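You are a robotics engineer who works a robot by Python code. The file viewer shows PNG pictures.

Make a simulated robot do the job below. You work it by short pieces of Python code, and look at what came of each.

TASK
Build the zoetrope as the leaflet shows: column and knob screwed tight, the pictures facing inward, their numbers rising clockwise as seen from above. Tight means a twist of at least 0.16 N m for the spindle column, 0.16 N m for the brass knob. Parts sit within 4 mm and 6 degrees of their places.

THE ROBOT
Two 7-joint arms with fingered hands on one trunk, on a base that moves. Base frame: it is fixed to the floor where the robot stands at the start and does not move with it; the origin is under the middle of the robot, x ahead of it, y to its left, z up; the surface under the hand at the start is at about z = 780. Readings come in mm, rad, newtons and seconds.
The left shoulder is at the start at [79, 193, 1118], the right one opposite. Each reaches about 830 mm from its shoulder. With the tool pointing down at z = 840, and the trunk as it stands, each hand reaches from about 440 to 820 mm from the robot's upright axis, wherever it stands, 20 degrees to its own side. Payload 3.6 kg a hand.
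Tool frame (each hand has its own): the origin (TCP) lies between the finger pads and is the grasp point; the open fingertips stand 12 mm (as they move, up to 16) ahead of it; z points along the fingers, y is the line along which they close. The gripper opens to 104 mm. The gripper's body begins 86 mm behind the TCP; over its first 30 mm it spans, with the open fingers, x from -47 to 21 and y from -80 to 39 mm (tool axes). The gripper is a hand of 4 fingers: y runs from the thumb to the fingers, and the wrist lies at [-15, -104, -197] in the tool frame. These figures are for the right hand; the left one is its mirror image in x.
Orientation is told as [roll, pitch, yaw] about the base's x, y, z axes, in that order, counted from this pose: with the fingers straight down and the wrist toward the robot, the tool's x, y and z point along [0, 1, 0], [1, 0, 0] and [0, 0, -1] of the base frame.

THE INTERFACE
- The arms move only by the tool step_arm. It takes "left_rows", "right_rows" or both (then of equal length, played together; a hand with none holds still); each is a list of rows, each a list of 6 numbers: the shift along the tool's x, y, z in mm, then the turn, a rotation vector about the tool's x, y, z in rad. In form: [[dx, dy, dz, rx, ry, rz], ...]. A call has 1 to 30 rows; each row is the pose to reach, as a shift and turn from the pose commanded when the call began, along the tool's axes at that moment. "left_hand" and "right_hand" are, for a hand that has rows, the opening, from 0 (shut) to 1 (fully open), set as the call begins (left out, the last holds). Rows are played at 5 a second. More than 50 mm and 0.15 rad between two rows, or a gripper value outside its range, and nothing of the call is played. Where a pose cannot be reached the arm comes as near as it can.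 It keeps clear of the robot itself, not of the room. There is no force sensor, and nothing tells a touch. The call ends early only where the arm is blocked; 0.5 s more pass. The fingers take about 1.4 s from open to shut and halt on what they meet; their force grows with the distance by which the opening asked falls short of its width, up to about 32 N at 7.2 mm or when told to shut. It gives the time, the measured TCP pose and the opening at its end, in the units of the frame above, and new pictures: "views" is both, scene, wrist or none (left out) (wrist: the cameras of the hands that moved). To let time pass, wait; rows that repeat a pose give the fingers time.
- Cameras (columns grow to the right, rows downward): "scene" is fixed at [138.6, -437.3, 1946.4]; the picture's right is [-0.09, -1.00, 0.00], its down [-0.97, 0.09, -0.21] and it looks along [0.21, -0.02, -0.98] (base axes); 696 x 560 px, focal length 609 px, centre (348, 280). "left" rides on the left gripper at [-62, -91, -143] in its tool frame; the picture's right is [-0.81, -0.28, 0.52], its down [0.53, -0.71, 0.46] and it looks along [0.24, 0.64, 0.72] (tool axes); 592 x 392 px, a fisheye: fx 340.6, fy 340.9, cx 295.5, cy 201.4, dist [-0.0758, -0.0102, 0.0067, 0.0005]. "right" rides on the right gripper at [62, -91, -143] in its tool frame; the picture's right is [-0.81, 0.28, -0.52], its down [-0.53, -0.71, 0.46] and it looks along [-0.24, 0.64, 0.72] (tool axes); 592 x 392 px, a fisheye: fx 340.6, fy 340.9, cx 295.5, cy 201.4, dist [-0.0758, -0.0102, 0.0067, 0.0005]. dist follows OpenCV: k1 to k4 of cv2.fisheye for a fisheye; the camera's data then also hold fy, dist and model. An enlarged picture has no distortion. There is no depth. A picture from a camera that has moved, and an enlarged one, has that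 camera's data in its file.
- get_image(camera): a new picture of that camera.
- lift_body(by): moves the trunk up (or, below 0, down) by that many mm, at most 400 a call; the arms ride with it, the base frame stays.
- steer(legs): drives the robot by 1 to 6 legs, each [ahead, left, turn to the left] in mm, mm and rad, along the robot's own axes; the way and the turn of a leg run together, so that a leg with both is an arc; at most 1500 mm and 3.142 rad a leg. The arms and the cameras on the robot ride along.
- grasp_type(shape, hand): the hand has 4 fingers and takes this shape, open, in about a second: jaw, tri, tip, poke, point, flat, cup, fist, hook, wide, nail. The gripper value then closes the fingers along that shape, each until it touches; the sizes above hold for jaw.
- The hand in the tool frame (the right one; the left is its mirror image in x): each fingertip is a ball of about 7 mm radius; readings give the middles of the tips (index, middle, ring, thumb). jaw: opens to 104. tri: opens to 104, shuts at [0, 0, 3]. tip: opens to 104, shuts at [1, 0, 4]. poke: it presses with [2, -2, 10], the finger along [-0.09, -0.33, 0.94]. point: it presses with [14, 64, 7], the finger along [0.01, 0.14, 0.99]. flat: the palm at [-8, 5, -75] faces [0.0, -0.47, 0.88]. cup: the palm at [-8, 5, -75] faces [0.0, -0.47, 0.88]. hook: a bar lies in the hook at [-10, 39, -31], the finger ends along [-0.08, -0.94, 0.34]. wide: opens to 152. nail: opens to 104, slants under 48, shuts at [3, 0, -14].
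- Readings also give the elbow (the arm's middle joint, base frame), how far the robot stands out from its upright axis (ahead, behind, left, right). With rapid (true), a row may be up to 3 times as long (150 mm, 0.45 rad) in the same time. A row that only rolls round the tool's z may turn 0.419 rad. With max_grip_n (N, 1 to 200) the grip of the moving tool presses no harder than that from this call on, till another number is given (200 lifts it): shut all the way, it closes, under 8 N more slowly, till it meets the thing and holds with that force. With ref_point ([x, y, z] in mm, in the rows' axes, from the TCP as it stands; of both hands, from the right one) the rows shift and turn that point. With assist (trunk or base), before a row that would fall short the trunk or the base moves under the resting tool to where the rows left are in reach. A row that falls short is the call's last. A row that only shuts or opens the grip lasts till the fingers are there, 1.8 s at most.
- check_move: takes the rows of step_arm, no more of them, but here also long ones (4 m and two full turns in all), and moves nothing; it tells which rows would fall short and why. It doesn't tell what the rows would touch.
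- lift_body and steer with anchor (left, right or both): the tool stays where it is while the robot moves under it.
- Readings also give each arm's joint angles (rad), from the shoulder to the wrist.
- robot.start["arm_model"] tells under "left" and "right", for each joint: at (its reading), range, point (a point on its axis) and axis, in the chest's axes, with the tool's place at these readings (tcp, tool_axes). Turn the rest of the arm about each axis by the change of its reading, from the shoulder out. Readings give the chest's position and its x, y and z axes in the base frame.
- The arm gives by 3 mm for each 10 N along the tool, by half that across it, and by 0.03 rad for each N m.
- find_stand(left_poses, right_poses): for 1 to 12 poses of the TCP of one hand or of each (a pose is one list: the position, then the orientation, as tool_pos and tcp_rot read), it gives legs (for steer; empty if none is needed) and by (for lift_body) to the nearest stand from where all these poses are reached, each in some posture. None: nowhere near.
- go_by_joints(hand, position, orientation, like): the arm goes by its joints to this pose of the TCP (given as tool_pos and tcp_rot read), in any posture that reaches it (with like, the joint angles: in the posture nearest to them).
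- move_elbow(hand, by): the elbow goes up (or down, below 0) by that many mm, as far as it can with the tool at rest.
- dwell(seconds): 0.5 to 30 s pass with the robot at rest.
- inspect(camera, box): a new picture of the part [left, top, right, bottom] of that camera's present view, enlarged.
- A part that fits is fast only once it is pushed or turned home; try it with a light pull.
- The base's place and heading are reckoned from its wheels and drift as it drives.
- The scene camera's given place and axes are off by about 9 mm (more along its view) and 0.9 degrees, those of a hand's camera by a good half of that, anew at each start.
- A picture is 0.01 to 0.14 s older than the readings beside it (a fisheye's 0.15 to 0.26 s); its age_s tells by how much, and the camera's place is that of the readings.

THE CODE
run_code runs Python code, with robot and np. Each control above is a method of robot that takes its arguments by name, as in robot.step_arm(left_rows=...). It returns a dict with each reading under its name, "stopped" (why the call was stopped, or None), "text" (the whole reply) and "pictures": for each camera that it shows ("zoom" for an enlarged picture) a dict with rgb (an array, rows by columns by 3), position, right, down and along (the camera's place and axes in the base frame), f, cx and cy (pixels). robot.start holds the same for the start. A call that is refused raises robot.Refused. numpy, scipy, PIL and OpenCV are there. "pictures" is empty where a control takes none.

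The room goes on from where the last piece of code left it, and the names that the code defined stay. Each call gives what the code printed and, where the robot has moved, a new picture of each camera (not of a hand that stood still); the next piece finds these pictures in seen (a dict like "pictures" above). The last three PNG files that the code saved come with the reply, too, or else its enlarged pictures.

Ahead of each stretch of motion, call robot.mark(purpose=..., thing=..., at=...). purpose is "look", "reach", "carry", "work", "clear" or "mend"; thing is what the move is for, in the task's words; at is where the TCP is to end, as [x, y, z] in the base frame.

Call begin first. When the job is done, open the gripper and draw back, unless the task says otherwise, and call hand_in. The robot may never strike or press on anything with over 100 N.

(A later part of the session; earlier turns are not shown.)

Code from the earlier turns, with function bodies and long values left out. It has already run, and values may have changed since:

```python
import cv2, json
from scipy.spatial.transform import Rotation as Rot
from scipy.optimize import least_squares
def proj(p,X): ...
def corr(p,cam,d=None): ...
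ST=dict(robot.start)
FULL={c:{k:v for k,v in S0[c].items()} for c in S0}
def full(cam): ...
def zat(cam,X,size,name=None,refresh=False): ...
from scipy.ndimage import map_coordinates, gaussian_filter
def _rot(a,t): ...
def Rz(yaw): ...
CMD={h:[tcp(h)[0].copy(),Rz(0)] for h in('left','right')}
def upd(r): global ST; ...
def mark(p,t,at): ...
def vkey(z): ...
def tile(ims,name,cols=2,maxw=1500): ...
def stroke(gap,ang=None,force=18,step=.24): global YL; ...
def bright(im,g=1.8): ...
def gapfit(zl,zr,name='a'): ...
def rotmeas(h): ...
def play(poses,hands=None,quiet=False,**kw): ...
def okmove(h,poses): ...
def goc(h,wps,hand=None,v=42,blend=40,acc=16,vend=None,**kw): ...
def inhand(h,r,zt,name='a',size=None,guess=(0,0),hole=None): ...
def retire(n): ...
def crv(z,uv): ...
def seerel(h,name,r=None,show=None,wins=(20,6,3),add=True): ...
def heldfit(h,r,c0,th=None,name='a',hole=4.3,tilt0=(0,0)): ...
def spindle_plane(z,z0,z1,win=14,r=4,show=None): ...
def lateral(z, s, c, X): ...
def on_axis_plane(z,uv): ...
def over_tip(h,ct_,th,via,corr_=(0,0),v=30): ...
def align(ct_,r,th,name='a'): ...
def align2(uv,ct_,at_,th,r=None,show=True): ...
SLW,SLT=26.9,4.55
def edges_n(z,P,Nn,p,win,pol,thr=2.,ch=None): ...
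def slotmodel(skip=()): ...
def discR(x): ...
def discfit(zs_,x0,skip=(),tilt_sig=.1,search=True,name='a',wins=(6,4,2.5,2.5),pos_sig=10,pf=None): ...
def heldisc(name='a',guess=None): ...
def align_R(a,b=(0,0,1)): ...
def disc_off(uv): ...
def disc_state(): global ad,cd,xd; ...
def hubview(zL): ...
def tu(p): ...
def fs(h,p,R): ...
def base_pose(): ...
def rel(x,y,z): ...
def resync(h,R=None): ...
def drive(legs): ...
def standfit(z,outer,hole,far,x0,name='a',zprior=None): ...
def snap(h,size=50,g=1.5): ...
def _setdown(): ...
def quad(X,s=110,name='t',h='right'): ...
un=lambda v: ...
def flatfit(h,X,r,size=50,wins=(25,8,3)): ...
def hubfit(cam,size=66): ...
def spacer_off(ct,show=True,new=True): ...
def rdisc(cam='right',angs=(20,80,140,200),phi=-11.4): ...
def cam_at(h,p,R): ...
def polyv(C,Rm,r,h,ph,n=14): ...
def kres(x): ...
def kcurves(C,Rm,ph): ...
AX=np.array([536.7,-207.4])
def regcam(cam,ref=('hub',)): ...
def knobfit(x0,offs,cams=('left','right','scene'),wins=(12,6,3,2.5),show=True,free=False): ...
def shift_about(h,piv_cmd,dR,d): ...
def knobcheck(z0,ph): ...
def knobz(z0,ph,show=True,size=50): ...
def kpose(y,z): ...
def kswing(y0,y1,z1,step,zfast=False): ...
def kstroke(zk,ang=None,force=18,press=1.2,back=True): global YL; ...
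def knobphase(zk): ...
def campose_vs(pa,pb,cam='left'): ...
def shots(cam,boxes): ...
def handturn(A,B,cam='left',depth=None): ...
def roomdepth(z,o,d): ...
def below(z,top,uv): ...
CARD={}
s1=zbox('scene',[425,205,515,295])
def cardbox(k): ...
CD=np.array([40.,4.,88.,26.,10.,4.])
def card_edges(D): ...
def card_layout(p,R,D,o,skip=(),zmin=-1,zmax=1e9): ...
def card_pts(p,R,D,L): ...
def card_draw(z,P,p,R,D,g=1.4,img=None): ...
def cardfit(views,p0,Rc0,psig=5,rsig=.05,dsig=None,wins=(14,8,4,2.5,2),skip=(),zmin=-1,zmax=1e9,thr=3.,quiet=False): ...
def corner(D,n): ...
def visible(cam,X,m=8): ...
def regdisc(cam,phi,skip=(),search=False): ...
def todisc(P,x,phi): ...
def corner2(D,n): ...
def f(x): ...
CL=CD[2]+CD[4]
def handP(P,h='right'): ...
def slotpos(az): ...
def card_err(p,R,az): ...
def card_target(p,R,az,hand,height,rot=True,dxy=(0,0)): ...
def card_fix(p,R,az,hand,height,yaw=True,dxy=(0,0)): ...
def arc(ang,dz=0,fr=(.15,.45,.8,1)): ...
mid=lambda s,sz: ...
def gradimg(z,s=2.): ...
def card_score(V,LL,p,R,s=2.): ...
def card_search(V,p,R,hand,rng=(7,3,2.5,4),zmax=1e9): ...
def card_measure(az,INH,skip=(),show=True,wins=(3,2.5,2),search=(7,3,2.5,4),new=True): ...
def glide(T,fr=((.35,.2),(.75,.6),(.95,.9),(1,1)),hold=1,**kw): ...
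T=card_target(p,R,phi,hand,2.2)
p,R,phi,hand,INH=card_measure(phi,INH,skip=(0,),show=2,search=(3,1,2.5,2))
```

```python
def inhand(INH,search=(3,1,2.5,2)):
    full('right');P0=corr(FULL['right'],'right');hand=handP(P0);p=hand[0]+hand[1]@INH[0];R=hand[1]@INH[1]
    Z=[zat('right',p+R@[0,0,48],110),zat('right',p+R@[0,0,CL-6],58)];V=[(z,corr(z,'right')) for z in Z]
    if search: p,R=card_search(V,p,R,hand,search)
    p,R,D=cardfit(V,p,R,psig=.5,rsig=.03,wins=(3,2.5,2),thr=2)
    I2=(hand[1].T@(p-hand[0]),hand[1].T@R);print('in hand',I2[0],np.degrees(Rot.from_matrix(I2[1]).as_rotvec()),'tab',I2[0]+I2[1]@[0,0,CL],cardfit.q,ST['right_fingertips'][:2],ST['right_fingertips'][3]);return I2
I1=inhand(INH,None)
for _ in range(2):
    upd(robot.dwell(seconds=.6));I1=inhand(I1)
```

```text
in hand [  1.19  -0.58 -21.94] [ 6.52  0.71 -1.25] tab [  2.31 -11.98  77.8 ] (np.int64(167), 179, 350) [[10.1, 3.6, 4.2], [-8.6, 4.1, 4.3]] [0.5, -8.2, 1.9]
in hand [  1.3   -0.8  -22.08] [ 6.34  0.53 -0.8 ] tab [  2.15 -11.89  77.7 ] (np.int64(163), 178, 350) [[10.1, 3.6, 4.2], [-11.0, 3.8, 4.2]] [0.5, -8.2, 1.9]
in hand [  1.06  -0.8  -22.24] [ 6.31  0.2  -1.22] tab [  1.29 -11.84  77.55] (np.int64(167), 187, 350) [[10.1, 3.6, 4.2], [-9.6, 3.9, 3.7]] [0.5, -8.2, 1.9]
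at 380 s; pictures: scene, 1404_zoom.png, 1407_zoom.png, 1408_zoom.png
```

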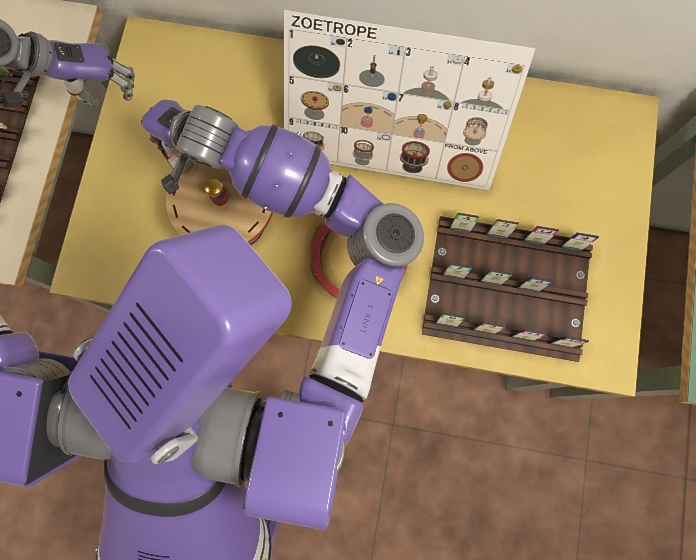

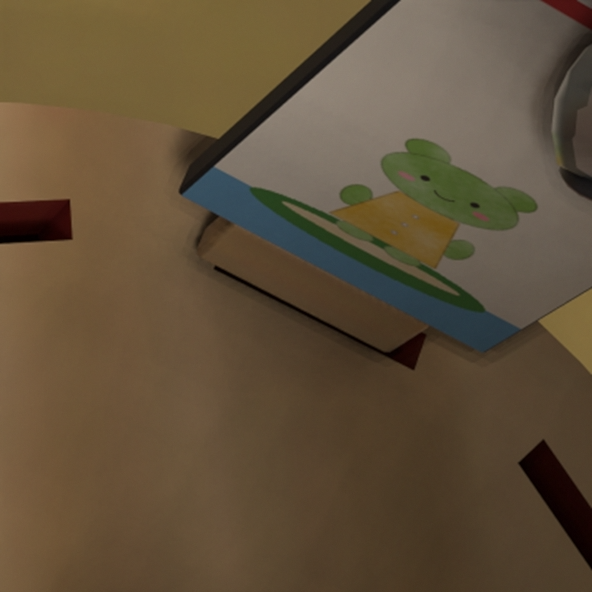

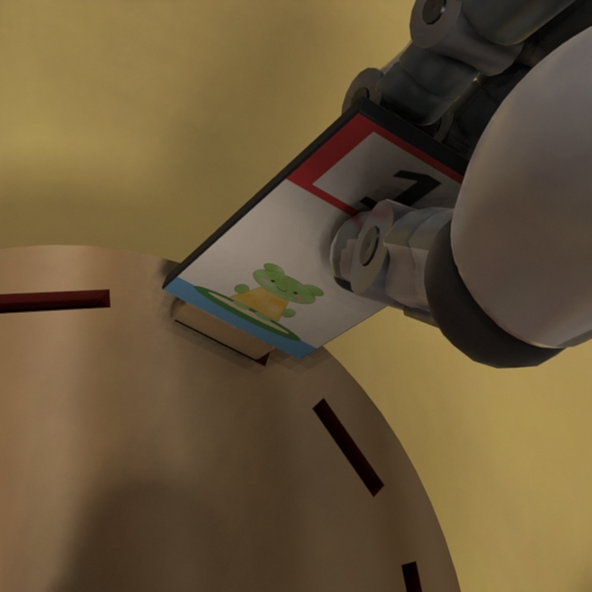

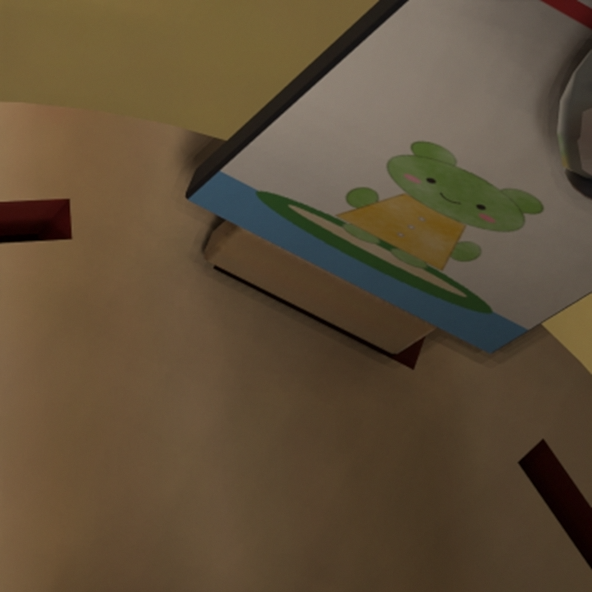

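```python
p,R,phi,hand,INH=card_measure(phi,INH,skip=(0,),show=False,search=(2,1,1.25,2))
T=card_target(p,R,phi,hand,2.0,rot=.7);mark('work','card 1',T[0]);glide(T,max_grip_n=13);print(ST['right_fingertips'])
p,R,phi,hand,INH=card_measure(phi,INH,skip=(0,),show=2,search=(3,1,2.5,2))
```

```text
disc [ 536.29 -206.69  898.85] tilt [ 0.06 -0.02] phi 44.46 inliers 119 of 119
disc [ 536.18 -206.08  897.46] tilt [0.01 0.04] phi 44.53 inliers 358 of 369
tab miss: along 2.77  outward -0.94  height 2.42 | lean 1.33 side 1.71 turn -1.01 az 44.50 (np.int64(314), 339, 700)
in hand [  0.9   -0.11 -21.27] [ 6.52  0.03 -0.97] hand-cmd [0.93 0.75 2.45]
right t 381.1 pos [ 601.1 -147.4  976.2] rpy [ 1.4 -6.1 43.3] meas-cmd [ 1.91  0.72 -0.6 ] mrad [ 2.8  4.5 -2.1] w 0.6
[[7.4, 4.9, 3.7], [-11.8, 3.5, 3.7], [-24.6, -3.8, -65.1], [0.5, -8.2, 1.9]]
disc [ 536.01 -207.21  898.31] tilt [ 0.02 -0.05] phi 44.41 inliers 121 of 121
disc [ 536.15 -206.08  897.4 ] tilt [0.03 0.05] phi 44.52 inliers 366 of 379
tab miss: along -0.49  outward 1.48  height 2.16 | lean -0.47 side 0.37 turn 3.67 az 44.47 (np.int64(311), 346, 700)
in hand [  1.04  -0.71 -21.26] [ 5.33 -0.82  3.16] hand-cmd [1.38 0.91 2.66]
at 381 s; pictures: scene, t.png
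```

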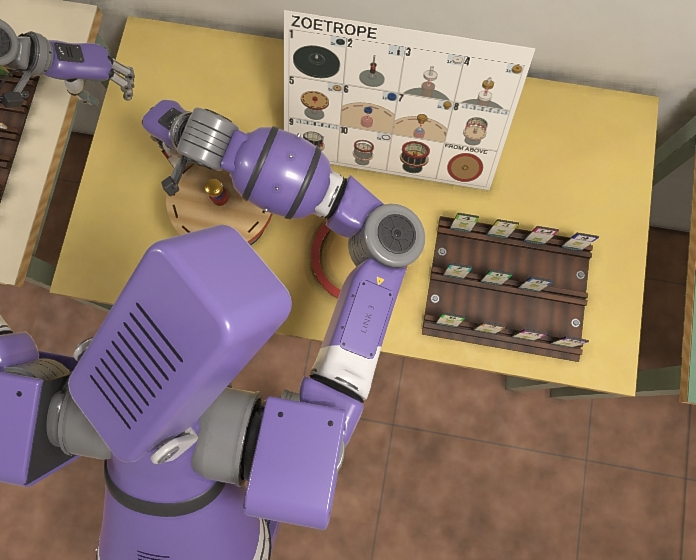

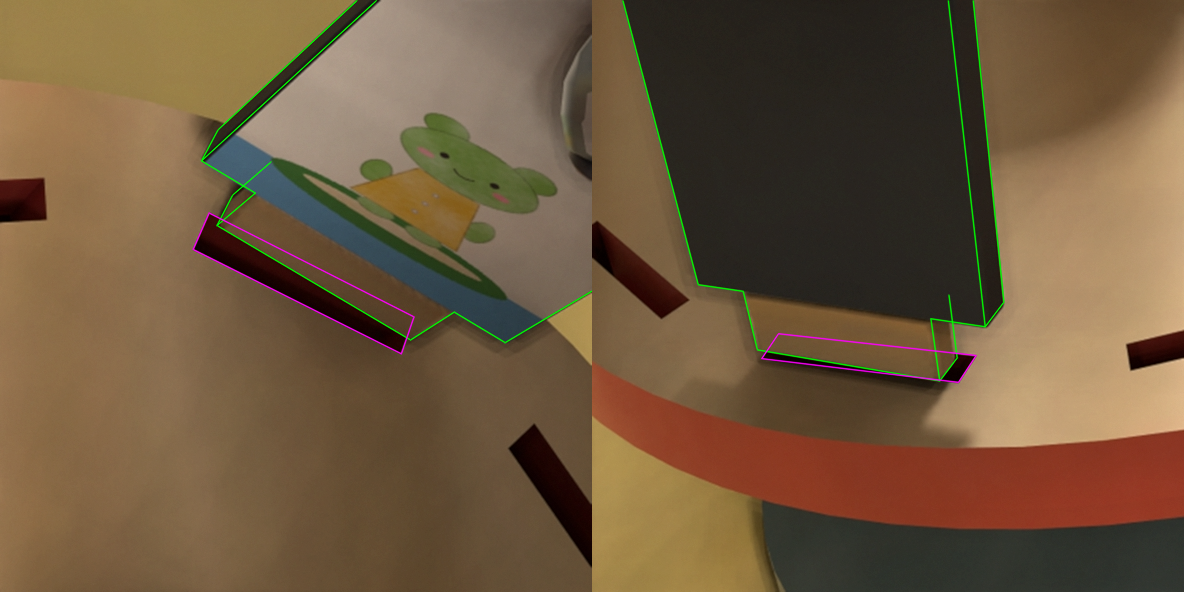

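```python
T=card_fix(p,R,phi,hand,1.6);mark('work','card 1',T[0]);glide(T,fr=((.4,.3),(.85,.8),(1,1)));print(ST['right_fingertips'])
p,R,phi,hand,INH=card_measure(phi,INH,skip=(0,),show=2,search=(3,1,2.5,2))
```

```text
right t 382.1 pos [ 599.6 -149.   976.6] rpy [ 1.2 -6.2 46.8] meas-cmd [ 1.84 -0.34  0.36] mrad [ 1.9  1.1 -4.5] w 0.0
[[7.4, 4.9, 3.7], [-10.3, 3.9, 4.3], [-24.6, -3.8, -65.1], [-0.5, -10.2, 2.7]]
disc [ 536.33 -206.89  898.4 ] tilt [0.06 0.05] phi 44.65 inliers 122 of 122
disc [ 536.21 -206.08  897.38] tilt [0.04 0.05] phi 44.5 inliers 376 of 389
tab miss: along 0.41  outward -0.40  height 2.03 | lean -0.64 side 0.34 turn -0.38 az 44.57 (np.int64(280), 332, 700)
in hand [  1.13  -0.85 -21.2 ] [ 5.3  -0.65  2.67] hand-cmd [0.68 0.88 3.18]
at 382 s; pictures: scene, right, t.png
```

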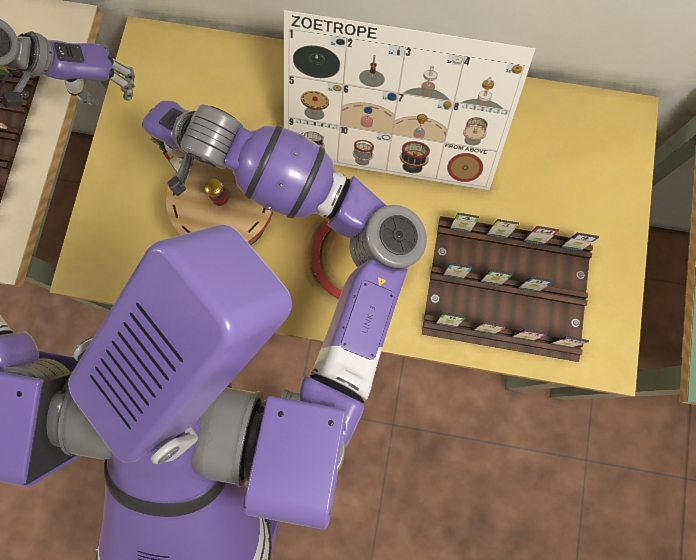

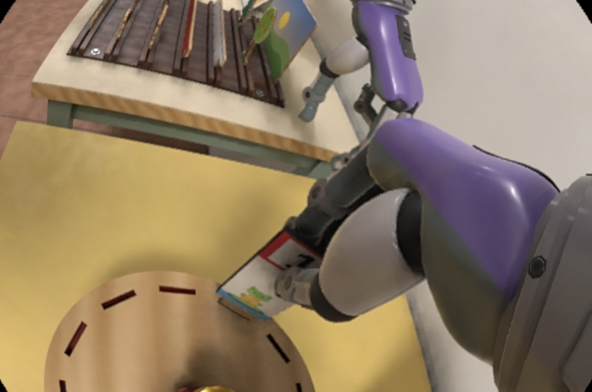

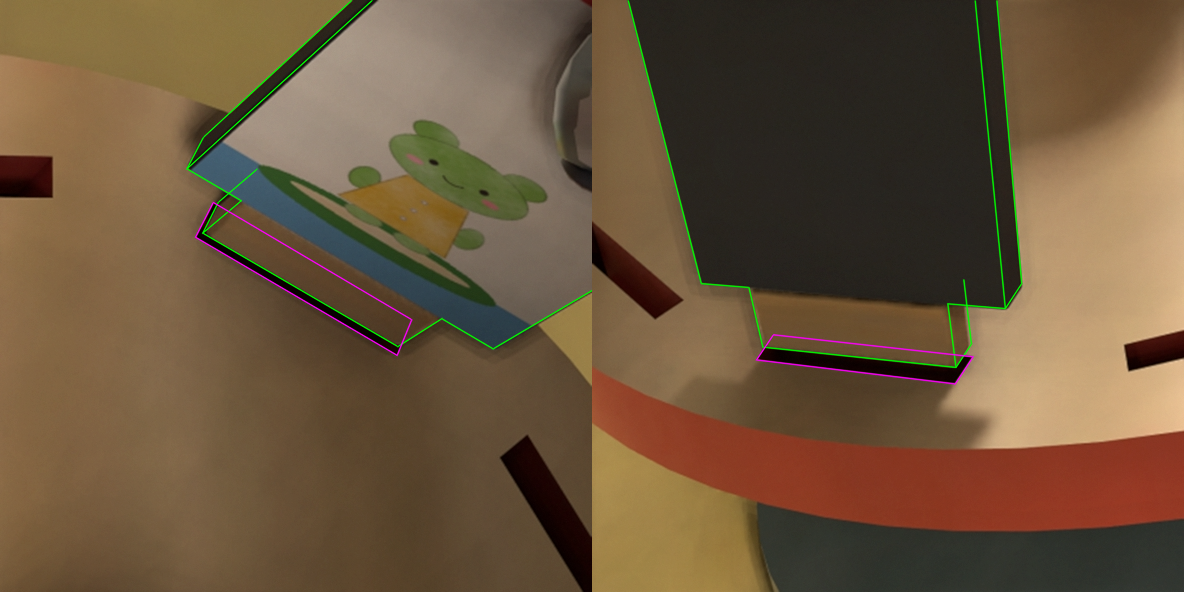

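```python
T=card_fix(p,R,phi,hand,2.0,yaw=False);p_,R_=CMD['right'];mark('work','card 1',T[0]-[0,0,7])
play({'right':[(T[0]-[0,0,d],R_) for d in(.3,1.3,2.6,4.5,7,7)]});print(ST['right_fingertips'])
p,R,phi,hand,INH2=card_measure(phi,INH,skip=(0,),show=2,search=(2,1,1.25,2))
```

```text
right t 383.7 pos [ 599.4 -148.2  971.1] rpy [ 1.3 -6.4 46.8] meas-cmd [1.07 0.47 1.9 ] mrad [ 4.1  0.5 -4.4] w 0.0
[[7.4, 4.9, 3.7], [-8.4, 4.0, 3.3], [-24.6, -3.8, -65.1], [-0.2, -9.2, 3.0]]
disc [ 535.66 -205.89  900.05] tilt [-0.62  1.14] phi 43.06 inliers 120 of 120
disc [ 536.07 -206.03  897.79] tilt [-0.73  1.25] phi 42.97 inliers 368 of 381
tab miss: along -2.32  outward -0.28  height -0.21 | lean -1.01 side -3.56 turn -1.69 az 43.02 (np.int64(217), 242, 600)
in hand [  2.88  -0.2  -21.43] [ 6.5  -4.24  2.67] hand-cmd [-0.25  0.48  7.53]
at 384 s; pictures: scene, right, t.png
```

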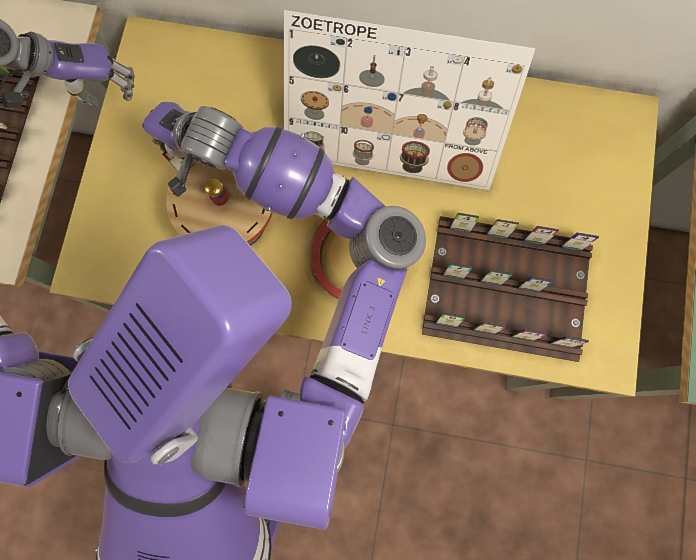

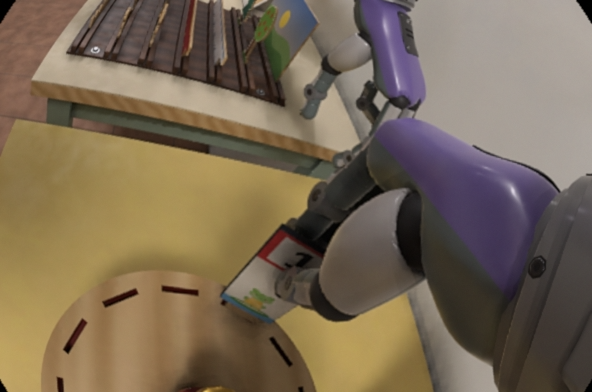

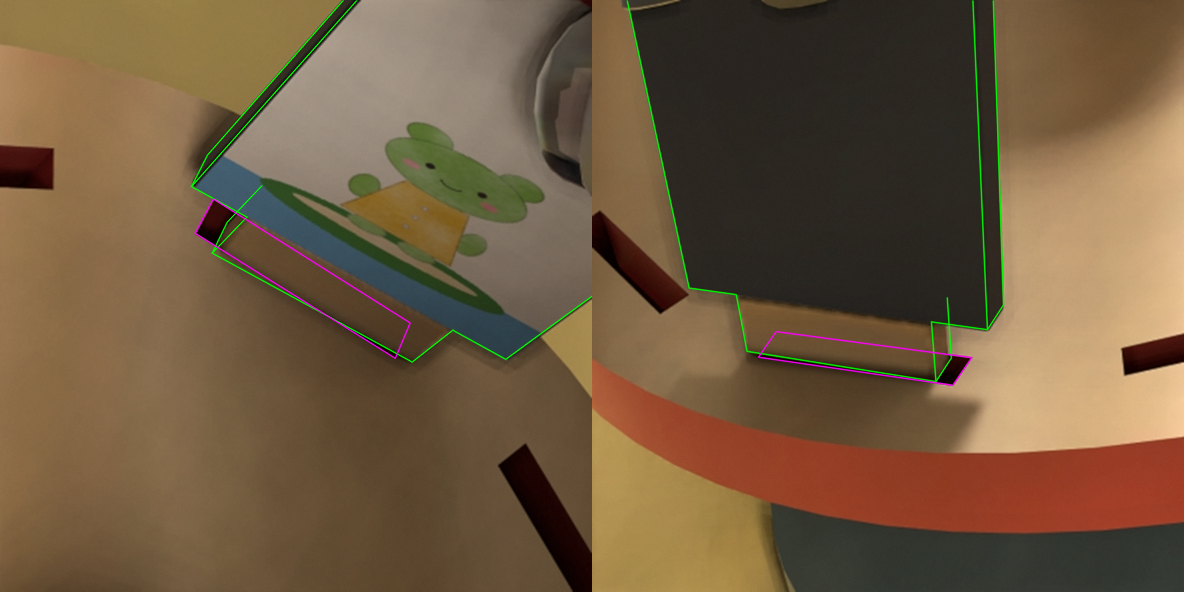

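```python
p_,R_=CMD['right'];Rn=Rz(phi);mark('mend','card 1',p_+[0,0,4.2]+Rn[:,0]*2)
play({'right':[(p_+[0,0,dz]+Rn[:,0]*dx,R_) for dx,dz in((0,2.5),(.5,4),(1.5,4.2),(2,4.2))]});print(ST['right_fingertips'])
p,R,phi,hand,INH2=card_measure(phi,INH2,skip=(0,),show=2,search=(2,1,2.5,2))
```

```text
right t 384.8 pos [ 597.3 -146.6  974.2] rpy [ 1.3 -6.1 46.9] meas-cmd [0.34 0.61 0.8 ] mrad [ 1.2  3.2 -3.4] w 0.0
[[7.9, 4.2, 3.6], [-8.4, 4.0, 3.3], [-24.6, -3.8, -65.1], [0.4, -10.4, 3.0]]
disc [ 536.05 -205.73  898.55] tilt [-0.55  0.81] phi 43.37 inliers 122 of 122
disc [ 536.09 -205.97  897.82] tilt [-0.56  0.89] phi 43.4 inliers 362 of 378
tab miss: along -2.31  outward -0.09  height -0.33 | lean -1.87 side -3.87 turn -1.95 az 43.39 (np.int64(199), 250, 600)
in hand [  3.1   -0.77 -21.13] [ 5.19 -4.7   1.96] hand-cmd [-0.24 -0.98  3.47]
at 385 s; pictures: scene, t.png
```

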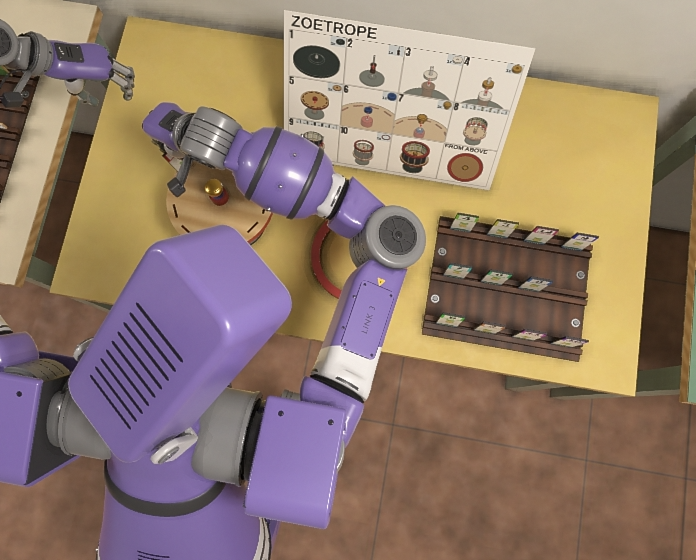

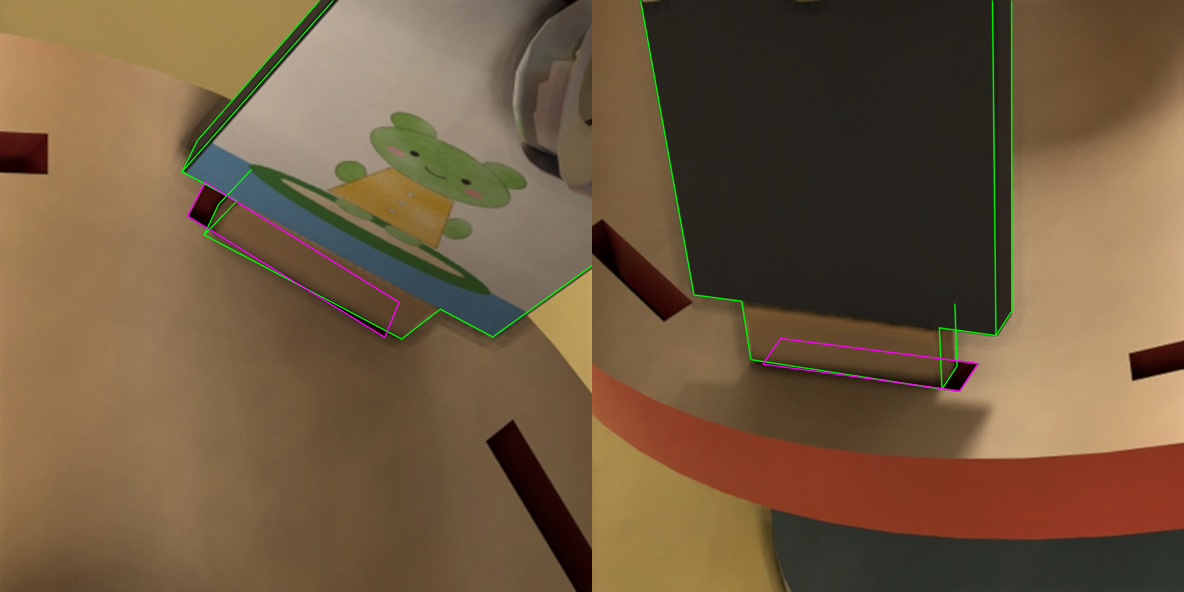

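```python
def card_to(p,R,az,hand,along,out,height,side=0,rot=1.):
    Rn=Rz(az);Rw=Rn@_rot((0,1,0),np.radians(side));tab=p+R@[0,0,CL]
    dR=Rot.from_rotvec(Rot.from_matrix(Rw@R.T).as_rotvec()*rot).as_matrix();pc_,Rc_=CMD['right']
    new=slotpos(az)+[0,0,height]+Rn@[along,out,0]+dR@(hand[0]-tab);return pc_+(new-hand[0]),dR@Rc_
# level the disc frame first: the measured frame is tilted with the disc by 1 degree
T=card_to(p,R,phi,hand,-1,0,2.3+.8,side=-5);mark('mend','card 1',T[0])
glide(T,fr=((.1,.5),(.5,.9),(.9,1),(1,1)));print(ST['right_fingertips'])
p,R,phi,hand,INH=card_measure(phi,INH2,skip=(0,),show=2,search=(3,1,2.5,2))
```

```text
right t 385.9 pos [ 598.8 -142.1  974.6] rpy [-0.1 -4.4 45.1] meas-cmd [ 1.79  1.2  -2.1 ] mrad [-1.4 -0.9 -1.2] w 0.0
[[7.9, 4.2, 3.6], [-8.4, 4.0, 3.3], [-24.6, -3.8, -65.1], [0.4, -10.4, 3.0]]
disc [ 536.38 -206.78  897.27] tilt [ 0.01 -0.03] phi 43.69 inliers 122 of 122
disc [ 535.74 -206.33  897.56] tilt [-0.01  0.01] phi 43.6 inliers 351 of 366
tab miss: along -1.60  outward 1.20  height 2.52 | lean 0.98 side -5.20 turn -0.28 az 43.64 (np.int64(291), 346, 700)
in hand [  3.08  -0.8  -21.13] [ 5.23 -4.82  1.64] hand-cmd [1.5  0.88 2.8 ]
at 386 s; pictures: scene, right, t.png
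```

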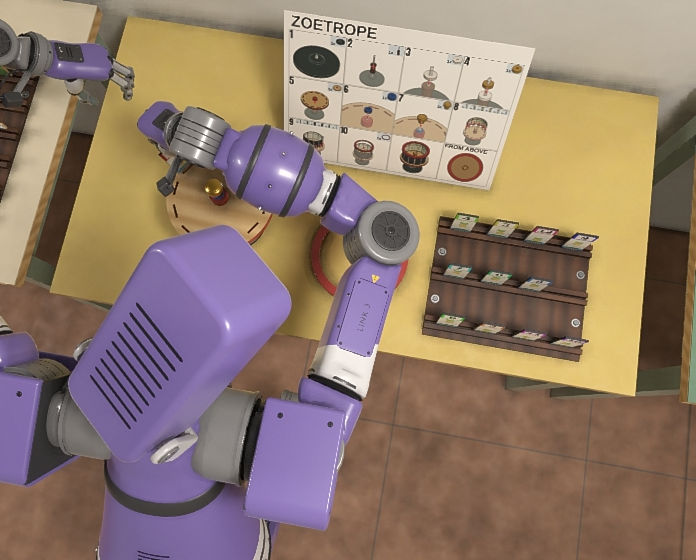

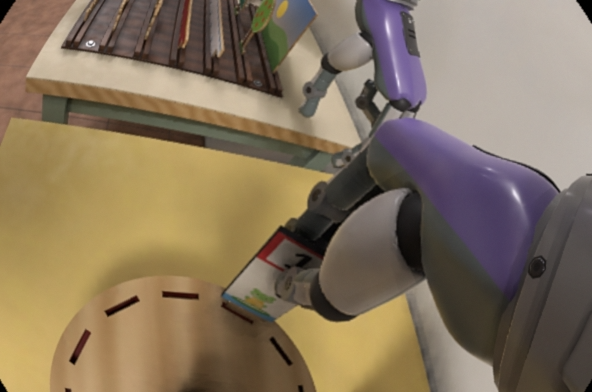

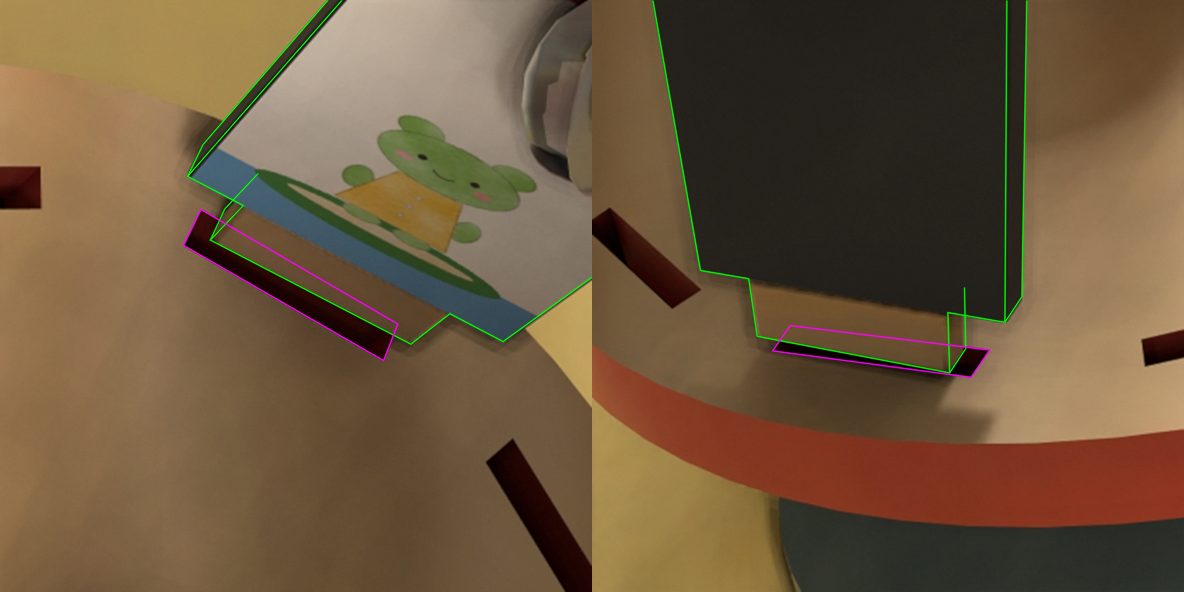

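```python
p_,R_=CMD['right'];Rn=Rz(phi);d=Rn@np.array([.7,-1.2,0]);mark('mend','card 1',p_+d-[0,0,2.5])
play({'right':[(p_+d*s-[0,0,dz],R_) for s,dz in((.7,.2),(1,.6),(1,1.4),(1,2.4),(1,2.5))]})
p,R,phi,hand,INH2=card_measure(phi,INH,skip=(0,),show=2,search=(2,1,1.25,2))
```

```text
right t 387.1 pos [ 596.8 -144.   974.1] rpy [-0.1 -4.5 45.1] meas-cmd [ 1.14 -0.38 -0.1 ] mrad [ 0.1 -2.3 -0.2] w 0.0
disc [ 535.52 -207.17  897.05] tilt [-0.01  0.  ] phi 43.57 inliers 120 of 120
disc [ 535.72 -206.35  897.57] tilt [0.01 0.03] phi 43.61 inliers 354 of 371
tab miss: along -0.67  outward 0.00  height 0.32 | lean 1.02 side -5.13 turn -0.49 az 43.59 (np.int64(214), 258, 612)
in hand [  2.97  -0.8  -21.14] [ 5.26 -4.7   1.49] hand-cmd [1.46 1.01 3.11]
at 387 s; pictures: scene, t.png
```

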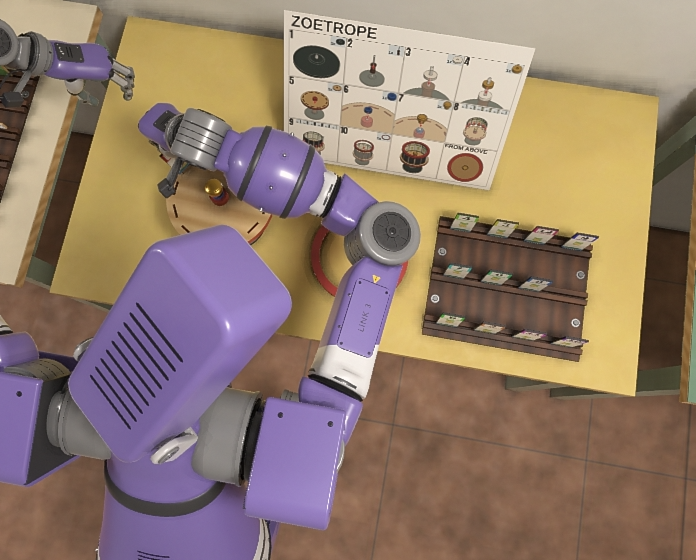

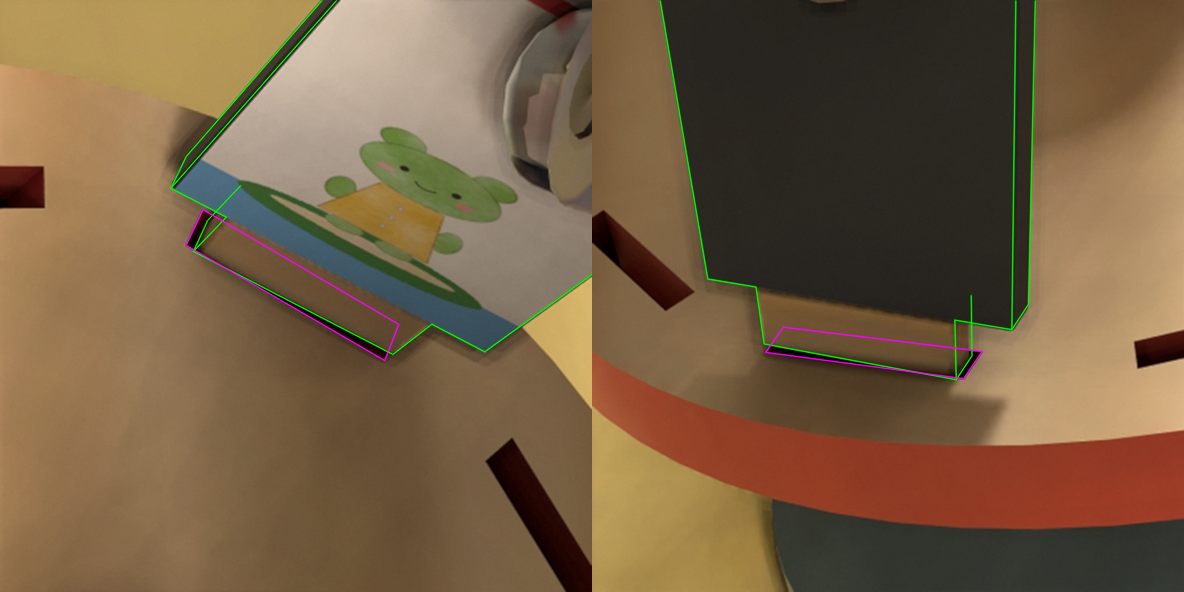

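```python
def seat_path(p,R,az,hand,steps):
    """steps: (along, height, fraction of the way to upright)"""
    out=[]
    for al,h_,f in steps: out.append(card_to(p,R,az,hand,al,0,h_,0,rot=f))
    return out
ps=seat_path(p,R,phi,hand,[(0,-.5,0),(.6,-1.6,.05),(.6,-3.6,.25),(.4,-6.5,.6),(.2,-9.5,.95),(.1,-12.5,1),(0,-14.8,1),(0,-14.8,1)])
ZN=ps[-1][0][2]+4.3
mark('work','card 1',ps[-1][0]);play({'right':ps})
p,R,phi,hand,INH2=card_measure(phi,INH2,skip=(0,),show=2,search=(2,1,1.25,2))
```

```text
right t 388.8 pos [ 599.  -148.6  961.9] rpy [ 5.  -6.  43.9] meas-cmd [-0.1   0.65  2.55] mrad [ 3.5 -8.  -6.1] w 0.0
disc [ 536.26 -206.46  897.61] tilt [-0.75  1.08] phi 43.87 inliers 119 of 119
disc [ 535.97 -205.91  897.8 ] tilt [-0.82  1.11] phi 43.83 inliers 340 of 347
tab miss: along -0.29  outward -0.04  height -10.07 | lean -1.58 side -0.05 turn -0.87 az 43.85 (np.int64(121), 159, 452)
in hand [  3.14  -0.79 -22.04] [ 5.32 -4.46  0.07] hand-cmd [-0.05 -0.49  6.98]
at 389 s; pictures: scene, right, t.png
```

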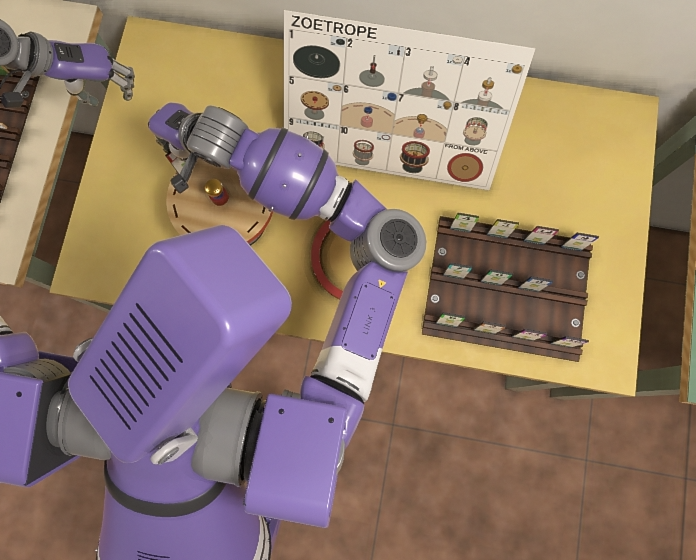

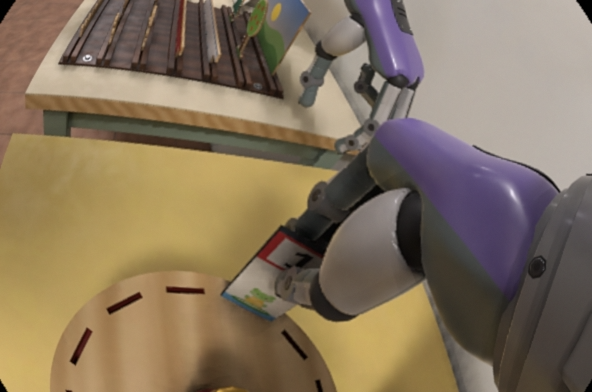

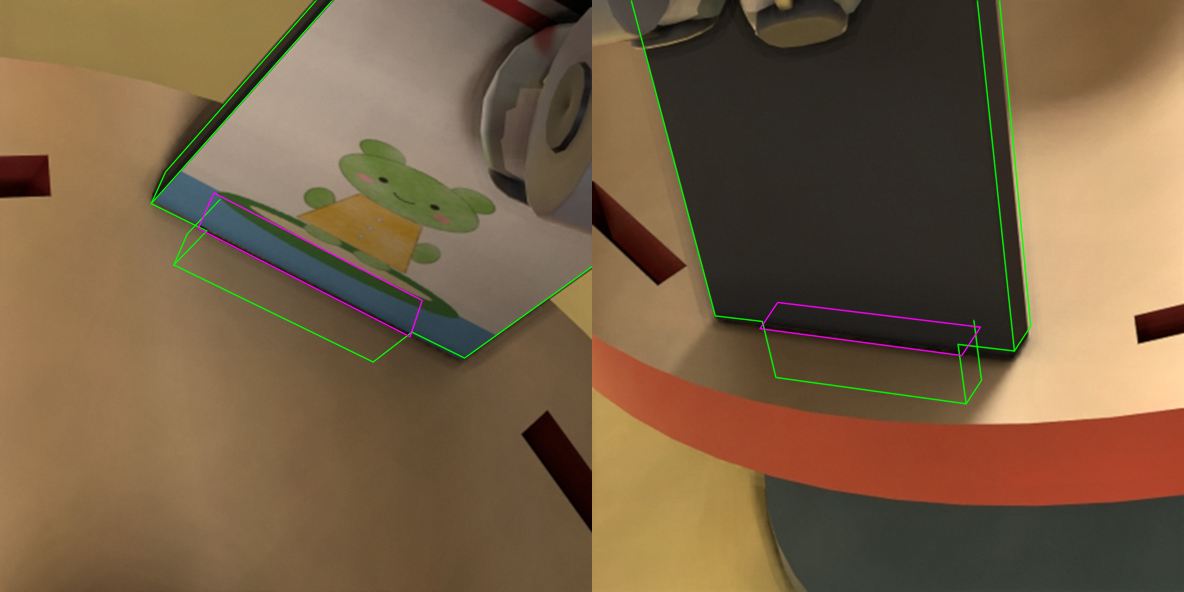

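```python
p_,R_=CMD['right'];ZN=p_[2]+4.0;mark('work','card 1',np.r_[p_[:2],ZN+2.3])
play({'right':[(np.r_[p_[:2],ZN+d],R_) for d in(-1.5,.8,1.8,2.3,2.3)]})
p,R,phi,hand,INH2=card_measure(phi,INH2,skip=(0,),show=2,search=(2,1,1.25,2))
```

```text
right t 389.9 pos [ 600.  -148.1  965.4] rpy [ 5.  -5.6 43.9] meas-cmd [ 0.9   1.15 -0.25] mrad [ 0. -3. -5.] w 0.0
disc [ 536.32 -204.96  899.87] tilt [ 0.03 -0.02] phi 43.53 inliers 120 of 120
disc [ 535.72 -206.28  897.55] tilt [-0.03  0.02] phi 43.53 inliers 339 of 352
tab miss: along 0.26  outward -0.24  height -10.28 | lean 0.17 side 0.57 turn -0.12 az 43.53 (np.int64(171), 196, 516)
in hand [  2.89  -0.5  -21.02] [ 5.48 -4.11  1.11] hand-cmd [1.82 0.28 1.41]
at 390 s; pictures: scene, right, t.png
```

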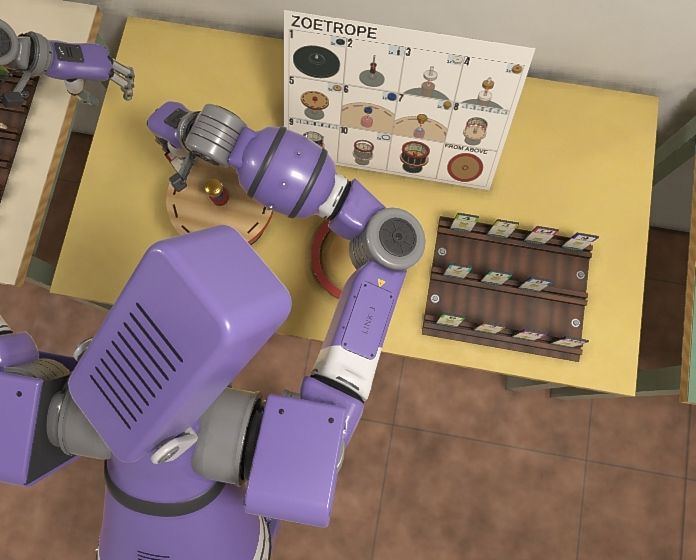

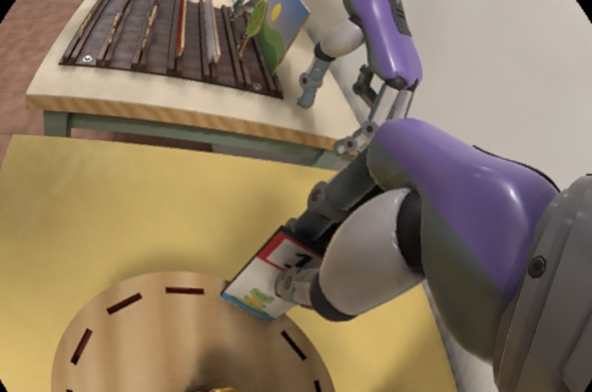

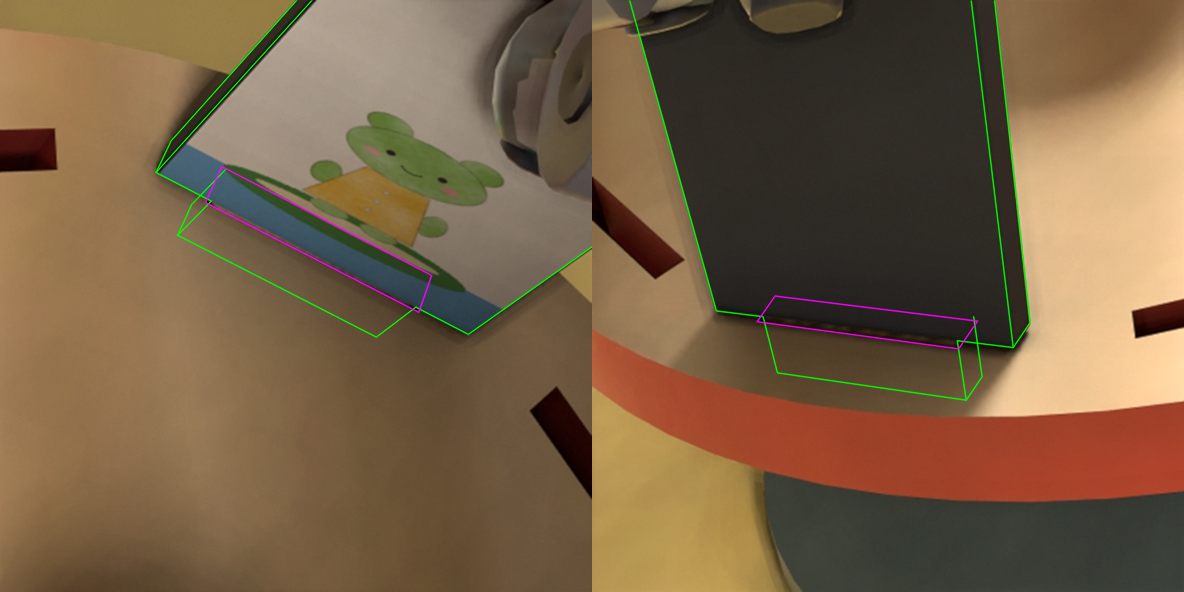

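```python
for k in CARD:
    o=corr(s1,'scene')['position'];CARD[k]=o+(CARD[k]-o)*(886-o[2])/(CARD[k][2]-o[2])
print({k:np.round(CARD[k],1).tolist() for k in sorted(CARD)})
def hit_box(X,o,p,R,lo,hi):
    a=(X-p)@R;b=(o-p)@R;d=b-a;d[np.abs(d)<1e-9]=1e-9
    t0=(lo-a)/d;t1=(hi-a)/d;tn=np.minimum(t0,t1).max(1);tf=np.maximum(t0,t1).min(1)
    return (tn<tf)&(tf>0)&(tn<1)
def placed_boxes(phi,ks,m=2.):
    return [(slotpos(phi+np.radians(30*k))+[0,0,89.9],Rz(phi+np.radians(30*k)),np.array([-19.7-m,-2-m,-m]),np.array([19.7+m,2+m,90.5])) for k in ks]+[(np.r_[AX,898],np.eye(3),np.array([-16,-16,0]),np.array([16,16,59]))]
def held_boxes(p,R,m=.5):
    return [(p,R,np.array([-19.7-m,-2-m,-40]),np.array([19.7+m,2+m,CD[2]+m])),(p,R,np.array([-13-m,-2-m,CD[2]]),np.array([13+m,2+m,CL+m]))]
def free_mask(X,o,boxes):
    ok=np.ones(len(X),bool)
    for b in boxes: ok&=~hit_box(X,o,*b)
    return ok
DC0={'left':np.array([535.9,-206.1,897.6]),'right':np.array([536.0,-207.,898.4])}
def regdisc2(cam,phi,filled,held=None,m=.6,search=0,x0=None,Z=None,tilt_sig=.004):
    P,N,T,K=slotmodel(filled);P0=corr(FULL[cam],cam);x0_=np.r_[DC0[cam],0,0,phi];x=x0_.copy() if x0 is None else x0.copy()
    def mask(x):
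        X=np.r_[AX,898]+P@discR([0,0,0,0,0,x[5]]).T+[0,0,.05];o=todisc(P0,x,x[5])['position']
        return free_mask(X,o,placed_boxes(x[5],filled)+(held_boxes(*held,m) if held else []))
    if Z is None:
        mk=mask(x);Z=[]
        for k in(0,11,10,9,1,2,8,3,7,6):
            X=slotpos(phi+np.radians(30*k))
            if k not in filled and visible(cam,X,4) and (mk[K==k].sum()>5 or k==0) and len(Z)<6: Z.append((k,zat(cam,X,56)))
    PP=[corr(z,cam) for k,z in Z]
    if search:
        best=None;mk=mask(x)
        gs=[gaussian_filter(np.log(z['rgb'][...,1].astype(float)+8),2) for k,z in Z]
        for ph in np.radians(np.arange(-search,search+.01,.4)):
            for dr in(-1.5,-.75,0,.75,1.5):
                y=x+np.r_[dr*np.cos(phi),dr*np.sin(phi),0,0,0,ph];Rm=discR(y);s=0
                for (k,z),g,p in zip(Z,gs,PP):
                    i=(K==k)&mk
                    if i.sum()<2: continue
                    f=lambda Q:map_coordinates(g,np.atleast_2d(proj(p,y[:3]+Q@Rm.T)).T[::-1],order=1,mode='nearest')
                    wt=np.where(np.abs(np.sum(N[i]*P[i],1))<40,2.5,1);s+=(wt*np.clip(f(P[i]+N[i]*.7)-f(P[i]-N[i]*.7),-.5,.7)).sum()
                if best is None or s>best[0]: best=(s,y)
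        x=best[1]
    for w in((7,4,2.5,2.5) if search else(14,7,4,2.5,2.5)):
        Rm=discR(x);mk=mask(x);I=[(K==k)&mk for k,z in Z];use=[j for j,i in enumerate(I) if i.sum()>1]
        E={j:edges_n(Z[j][1],x[:3]+P[I[j]]@Rm.T,(N[I[j]]@Rm.T,T[I[j]]@Rm.T),PP[j],w,1,thr=3) for j in use}
        def f(y):
            X=y[:3]+P@discR(y).T
            return np.concatenate([np.sum((proj(PP[j],X[I[j]])-E[j][0])*E[j][1],1)[E[j][2]]*(1.5 if Z[j][0]==0 else 1) for j in use]+[(y[:3]-x0_[:3])/1.5,y[3:5]/tilt_sig])
        s=least_squares(f,x,loss='cauchy',f_scale=max(.7,w/5),x_scale=[1,1,1,.01,.01,.01]);x=s.x
    r=s.fun[:-5];regdisc2.q=(int((np.abs(r)<1.2).sum()),len(r));return x,Z
_cl0=card_layout;OCC=[]
def card_layout(p,R,D,o,skip=(),zmin=-1,zmax=1e9):
    L=_cl0(p,R,D,o,skip,zmin,zmax);X=card_pts(p,R,D,L)[0]
    body=(p,R,np.array([-D[0]/2+.3,-D[1]/2+.3,.3]),np.array([D[0]/2-.3,D[1]/2-.3,D[2]-.3]))
    return L[free_mask(X,o,OCC+[body])&(X[:,2]>898.2 if OCC else True)]
def cmeasure(az,INH,n,first=False,search=(2,1,1.25,2),show=2,loaded=False):
    """n cards stand in the disc already; the held card is over or in the slot at az"""
    global OCC
    filled=tuple(range(1,n+1));XD={};ZS={};Q={}
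    for c_ in('right','left'): full(c_)
    h0=handP(corr(FULL['right'],'right'));held=(h0[0]+h0[1]@INH[0]+np.r_[AX,898]-DC0['right'],h0[1]@INH[1]);ts=.02 if loaded else .004
    for c_ in('left','right'):
        XD[c_],ZS[c_]=regdisc2(c_,az,filled,held,m=3 if first else 1.2,search=6 if first and c_=='left' else 2.4,tilt_sig=ts)
        if c_=='left': az=XD[c_][5]
    for it in range(2):
        phi=(XD['left'][5]+XD['right'][5])/2;OCC=placed_boxes(phi,filled)
        hand=handP(todisc(corr(FULL['right'],'right'),XD['right'],phi))
        if it==0:
            p=hand[0]+hand[1]@INH[0];R=hand[1]@INH[1];S=slotpos(phi);tb=p+R@[0,0,CL-5];tb=(tb+S)/2 if tb[2]<925 else tb
            Z=[zat('right',p+R@[0,0,48],110),zat('right',tb,58)]
            if visible('left',tb,0): Z+=[zat('left',tb+[0,0,35],110),zat('left',tb,58)]
        V=[(z,todisc(corr(z,z['cam']),XD[z['cam']],phi)) for z in Z]
        if it==0 and search: p,R=card_search(V,p,R,hand,search)
        p,R,D=cardfit(V,p,R,psig=2,rsig=.03,wins=(3,2.5,2),thr=2)
        if it==0:
            for c_ in XD: XD[c_],_=regdisc2(c_,phi,filled,(p,R),m=.5,x0=XD[c_],Z=ZS[c_],tilt_sig=ts);Q[c_]=regdisc2.q
    S=slotpos(phi);print(' disc',{c:(np.round(XD[c][:3],1).tolist(),np.round(np.degrees(XD[c][3:]),2).tolist(),Q[c]) for c in XD})
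    if show:
        ims=[]
        for z,P in V:
            im=card_draw(z,P,p,R,D,g=1.4);Qs=S+np.array([(i*SLW/2,j*SLT/2,0) for i,j in((1,1),(1,-1),(-1,-1),(-1,1))])@Rz(phi).T
            cv2.polylines(im,[np.int32(np.round(proj(P,Qs)*16))],True,(255,0,255),1,cv2.LINE_AA,4);ims.append(im)
        cmeasure.ims=ims;tile(ims if show is True else ims[1::2],'t')
    tab,e,rv=card_err(p,R,phi);I2=(hand[1].T@(p-hand[0]),hand[1].T@R);print(' in hand',I2[0],np.degrees(Rot.from_matrix(I2[1]).as_rotvec()),'hand-cmd',hand[0]-CMD['right'][0])
    OCC=[];return dict(p=p,R=R,az=phi,hand=hand,inh=I2,e=e*[1,1,-1],rv=rv,XD=XD,q=cardfit.q)
M=cmeasure(phi,INH2,0,show=True)
```

```text
{1: [333.5, -843.3, 886.0], 2: [275.3, -680.5, 886.0], 3: [460.1, -725.5, 886.0], 4: [477.3, -655.5, 886.0], 5: [296.4, -611.5, 886.0], 6: [367.7, -702.9, 886.0], 7: [384.7, -632.9, 886.0], 8: [350.4, -773.2, 886.0], 9: [425.9, -866.0, 886.0], 10: [241.4, -820.8, 886.0], 11: [258.2, -750.5, 886.0], 12: [443.3, -796.0, 886.0]}
 disc {'left': ([535.7, -206.2, 897.5], [-0.01, -0.01, 43.52], (94, 96)), 'right': ([536.3, -204.9, 899.8], [-0.02, 0.0, 43.54], (80, 80))}
tab miss: along 0.09  outward -0.35  height -10.04 | lean 0.07 side 0.58 turn -0.13 az 43.53 (np.int64(157), 204, 516)
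 in hand [  2.74  -0.66 -21.19] [ 5.43 -4.12  1.1 ] hand-cmd [1.78 0.2  1.52]
at 390 s; pictures: t.png
```

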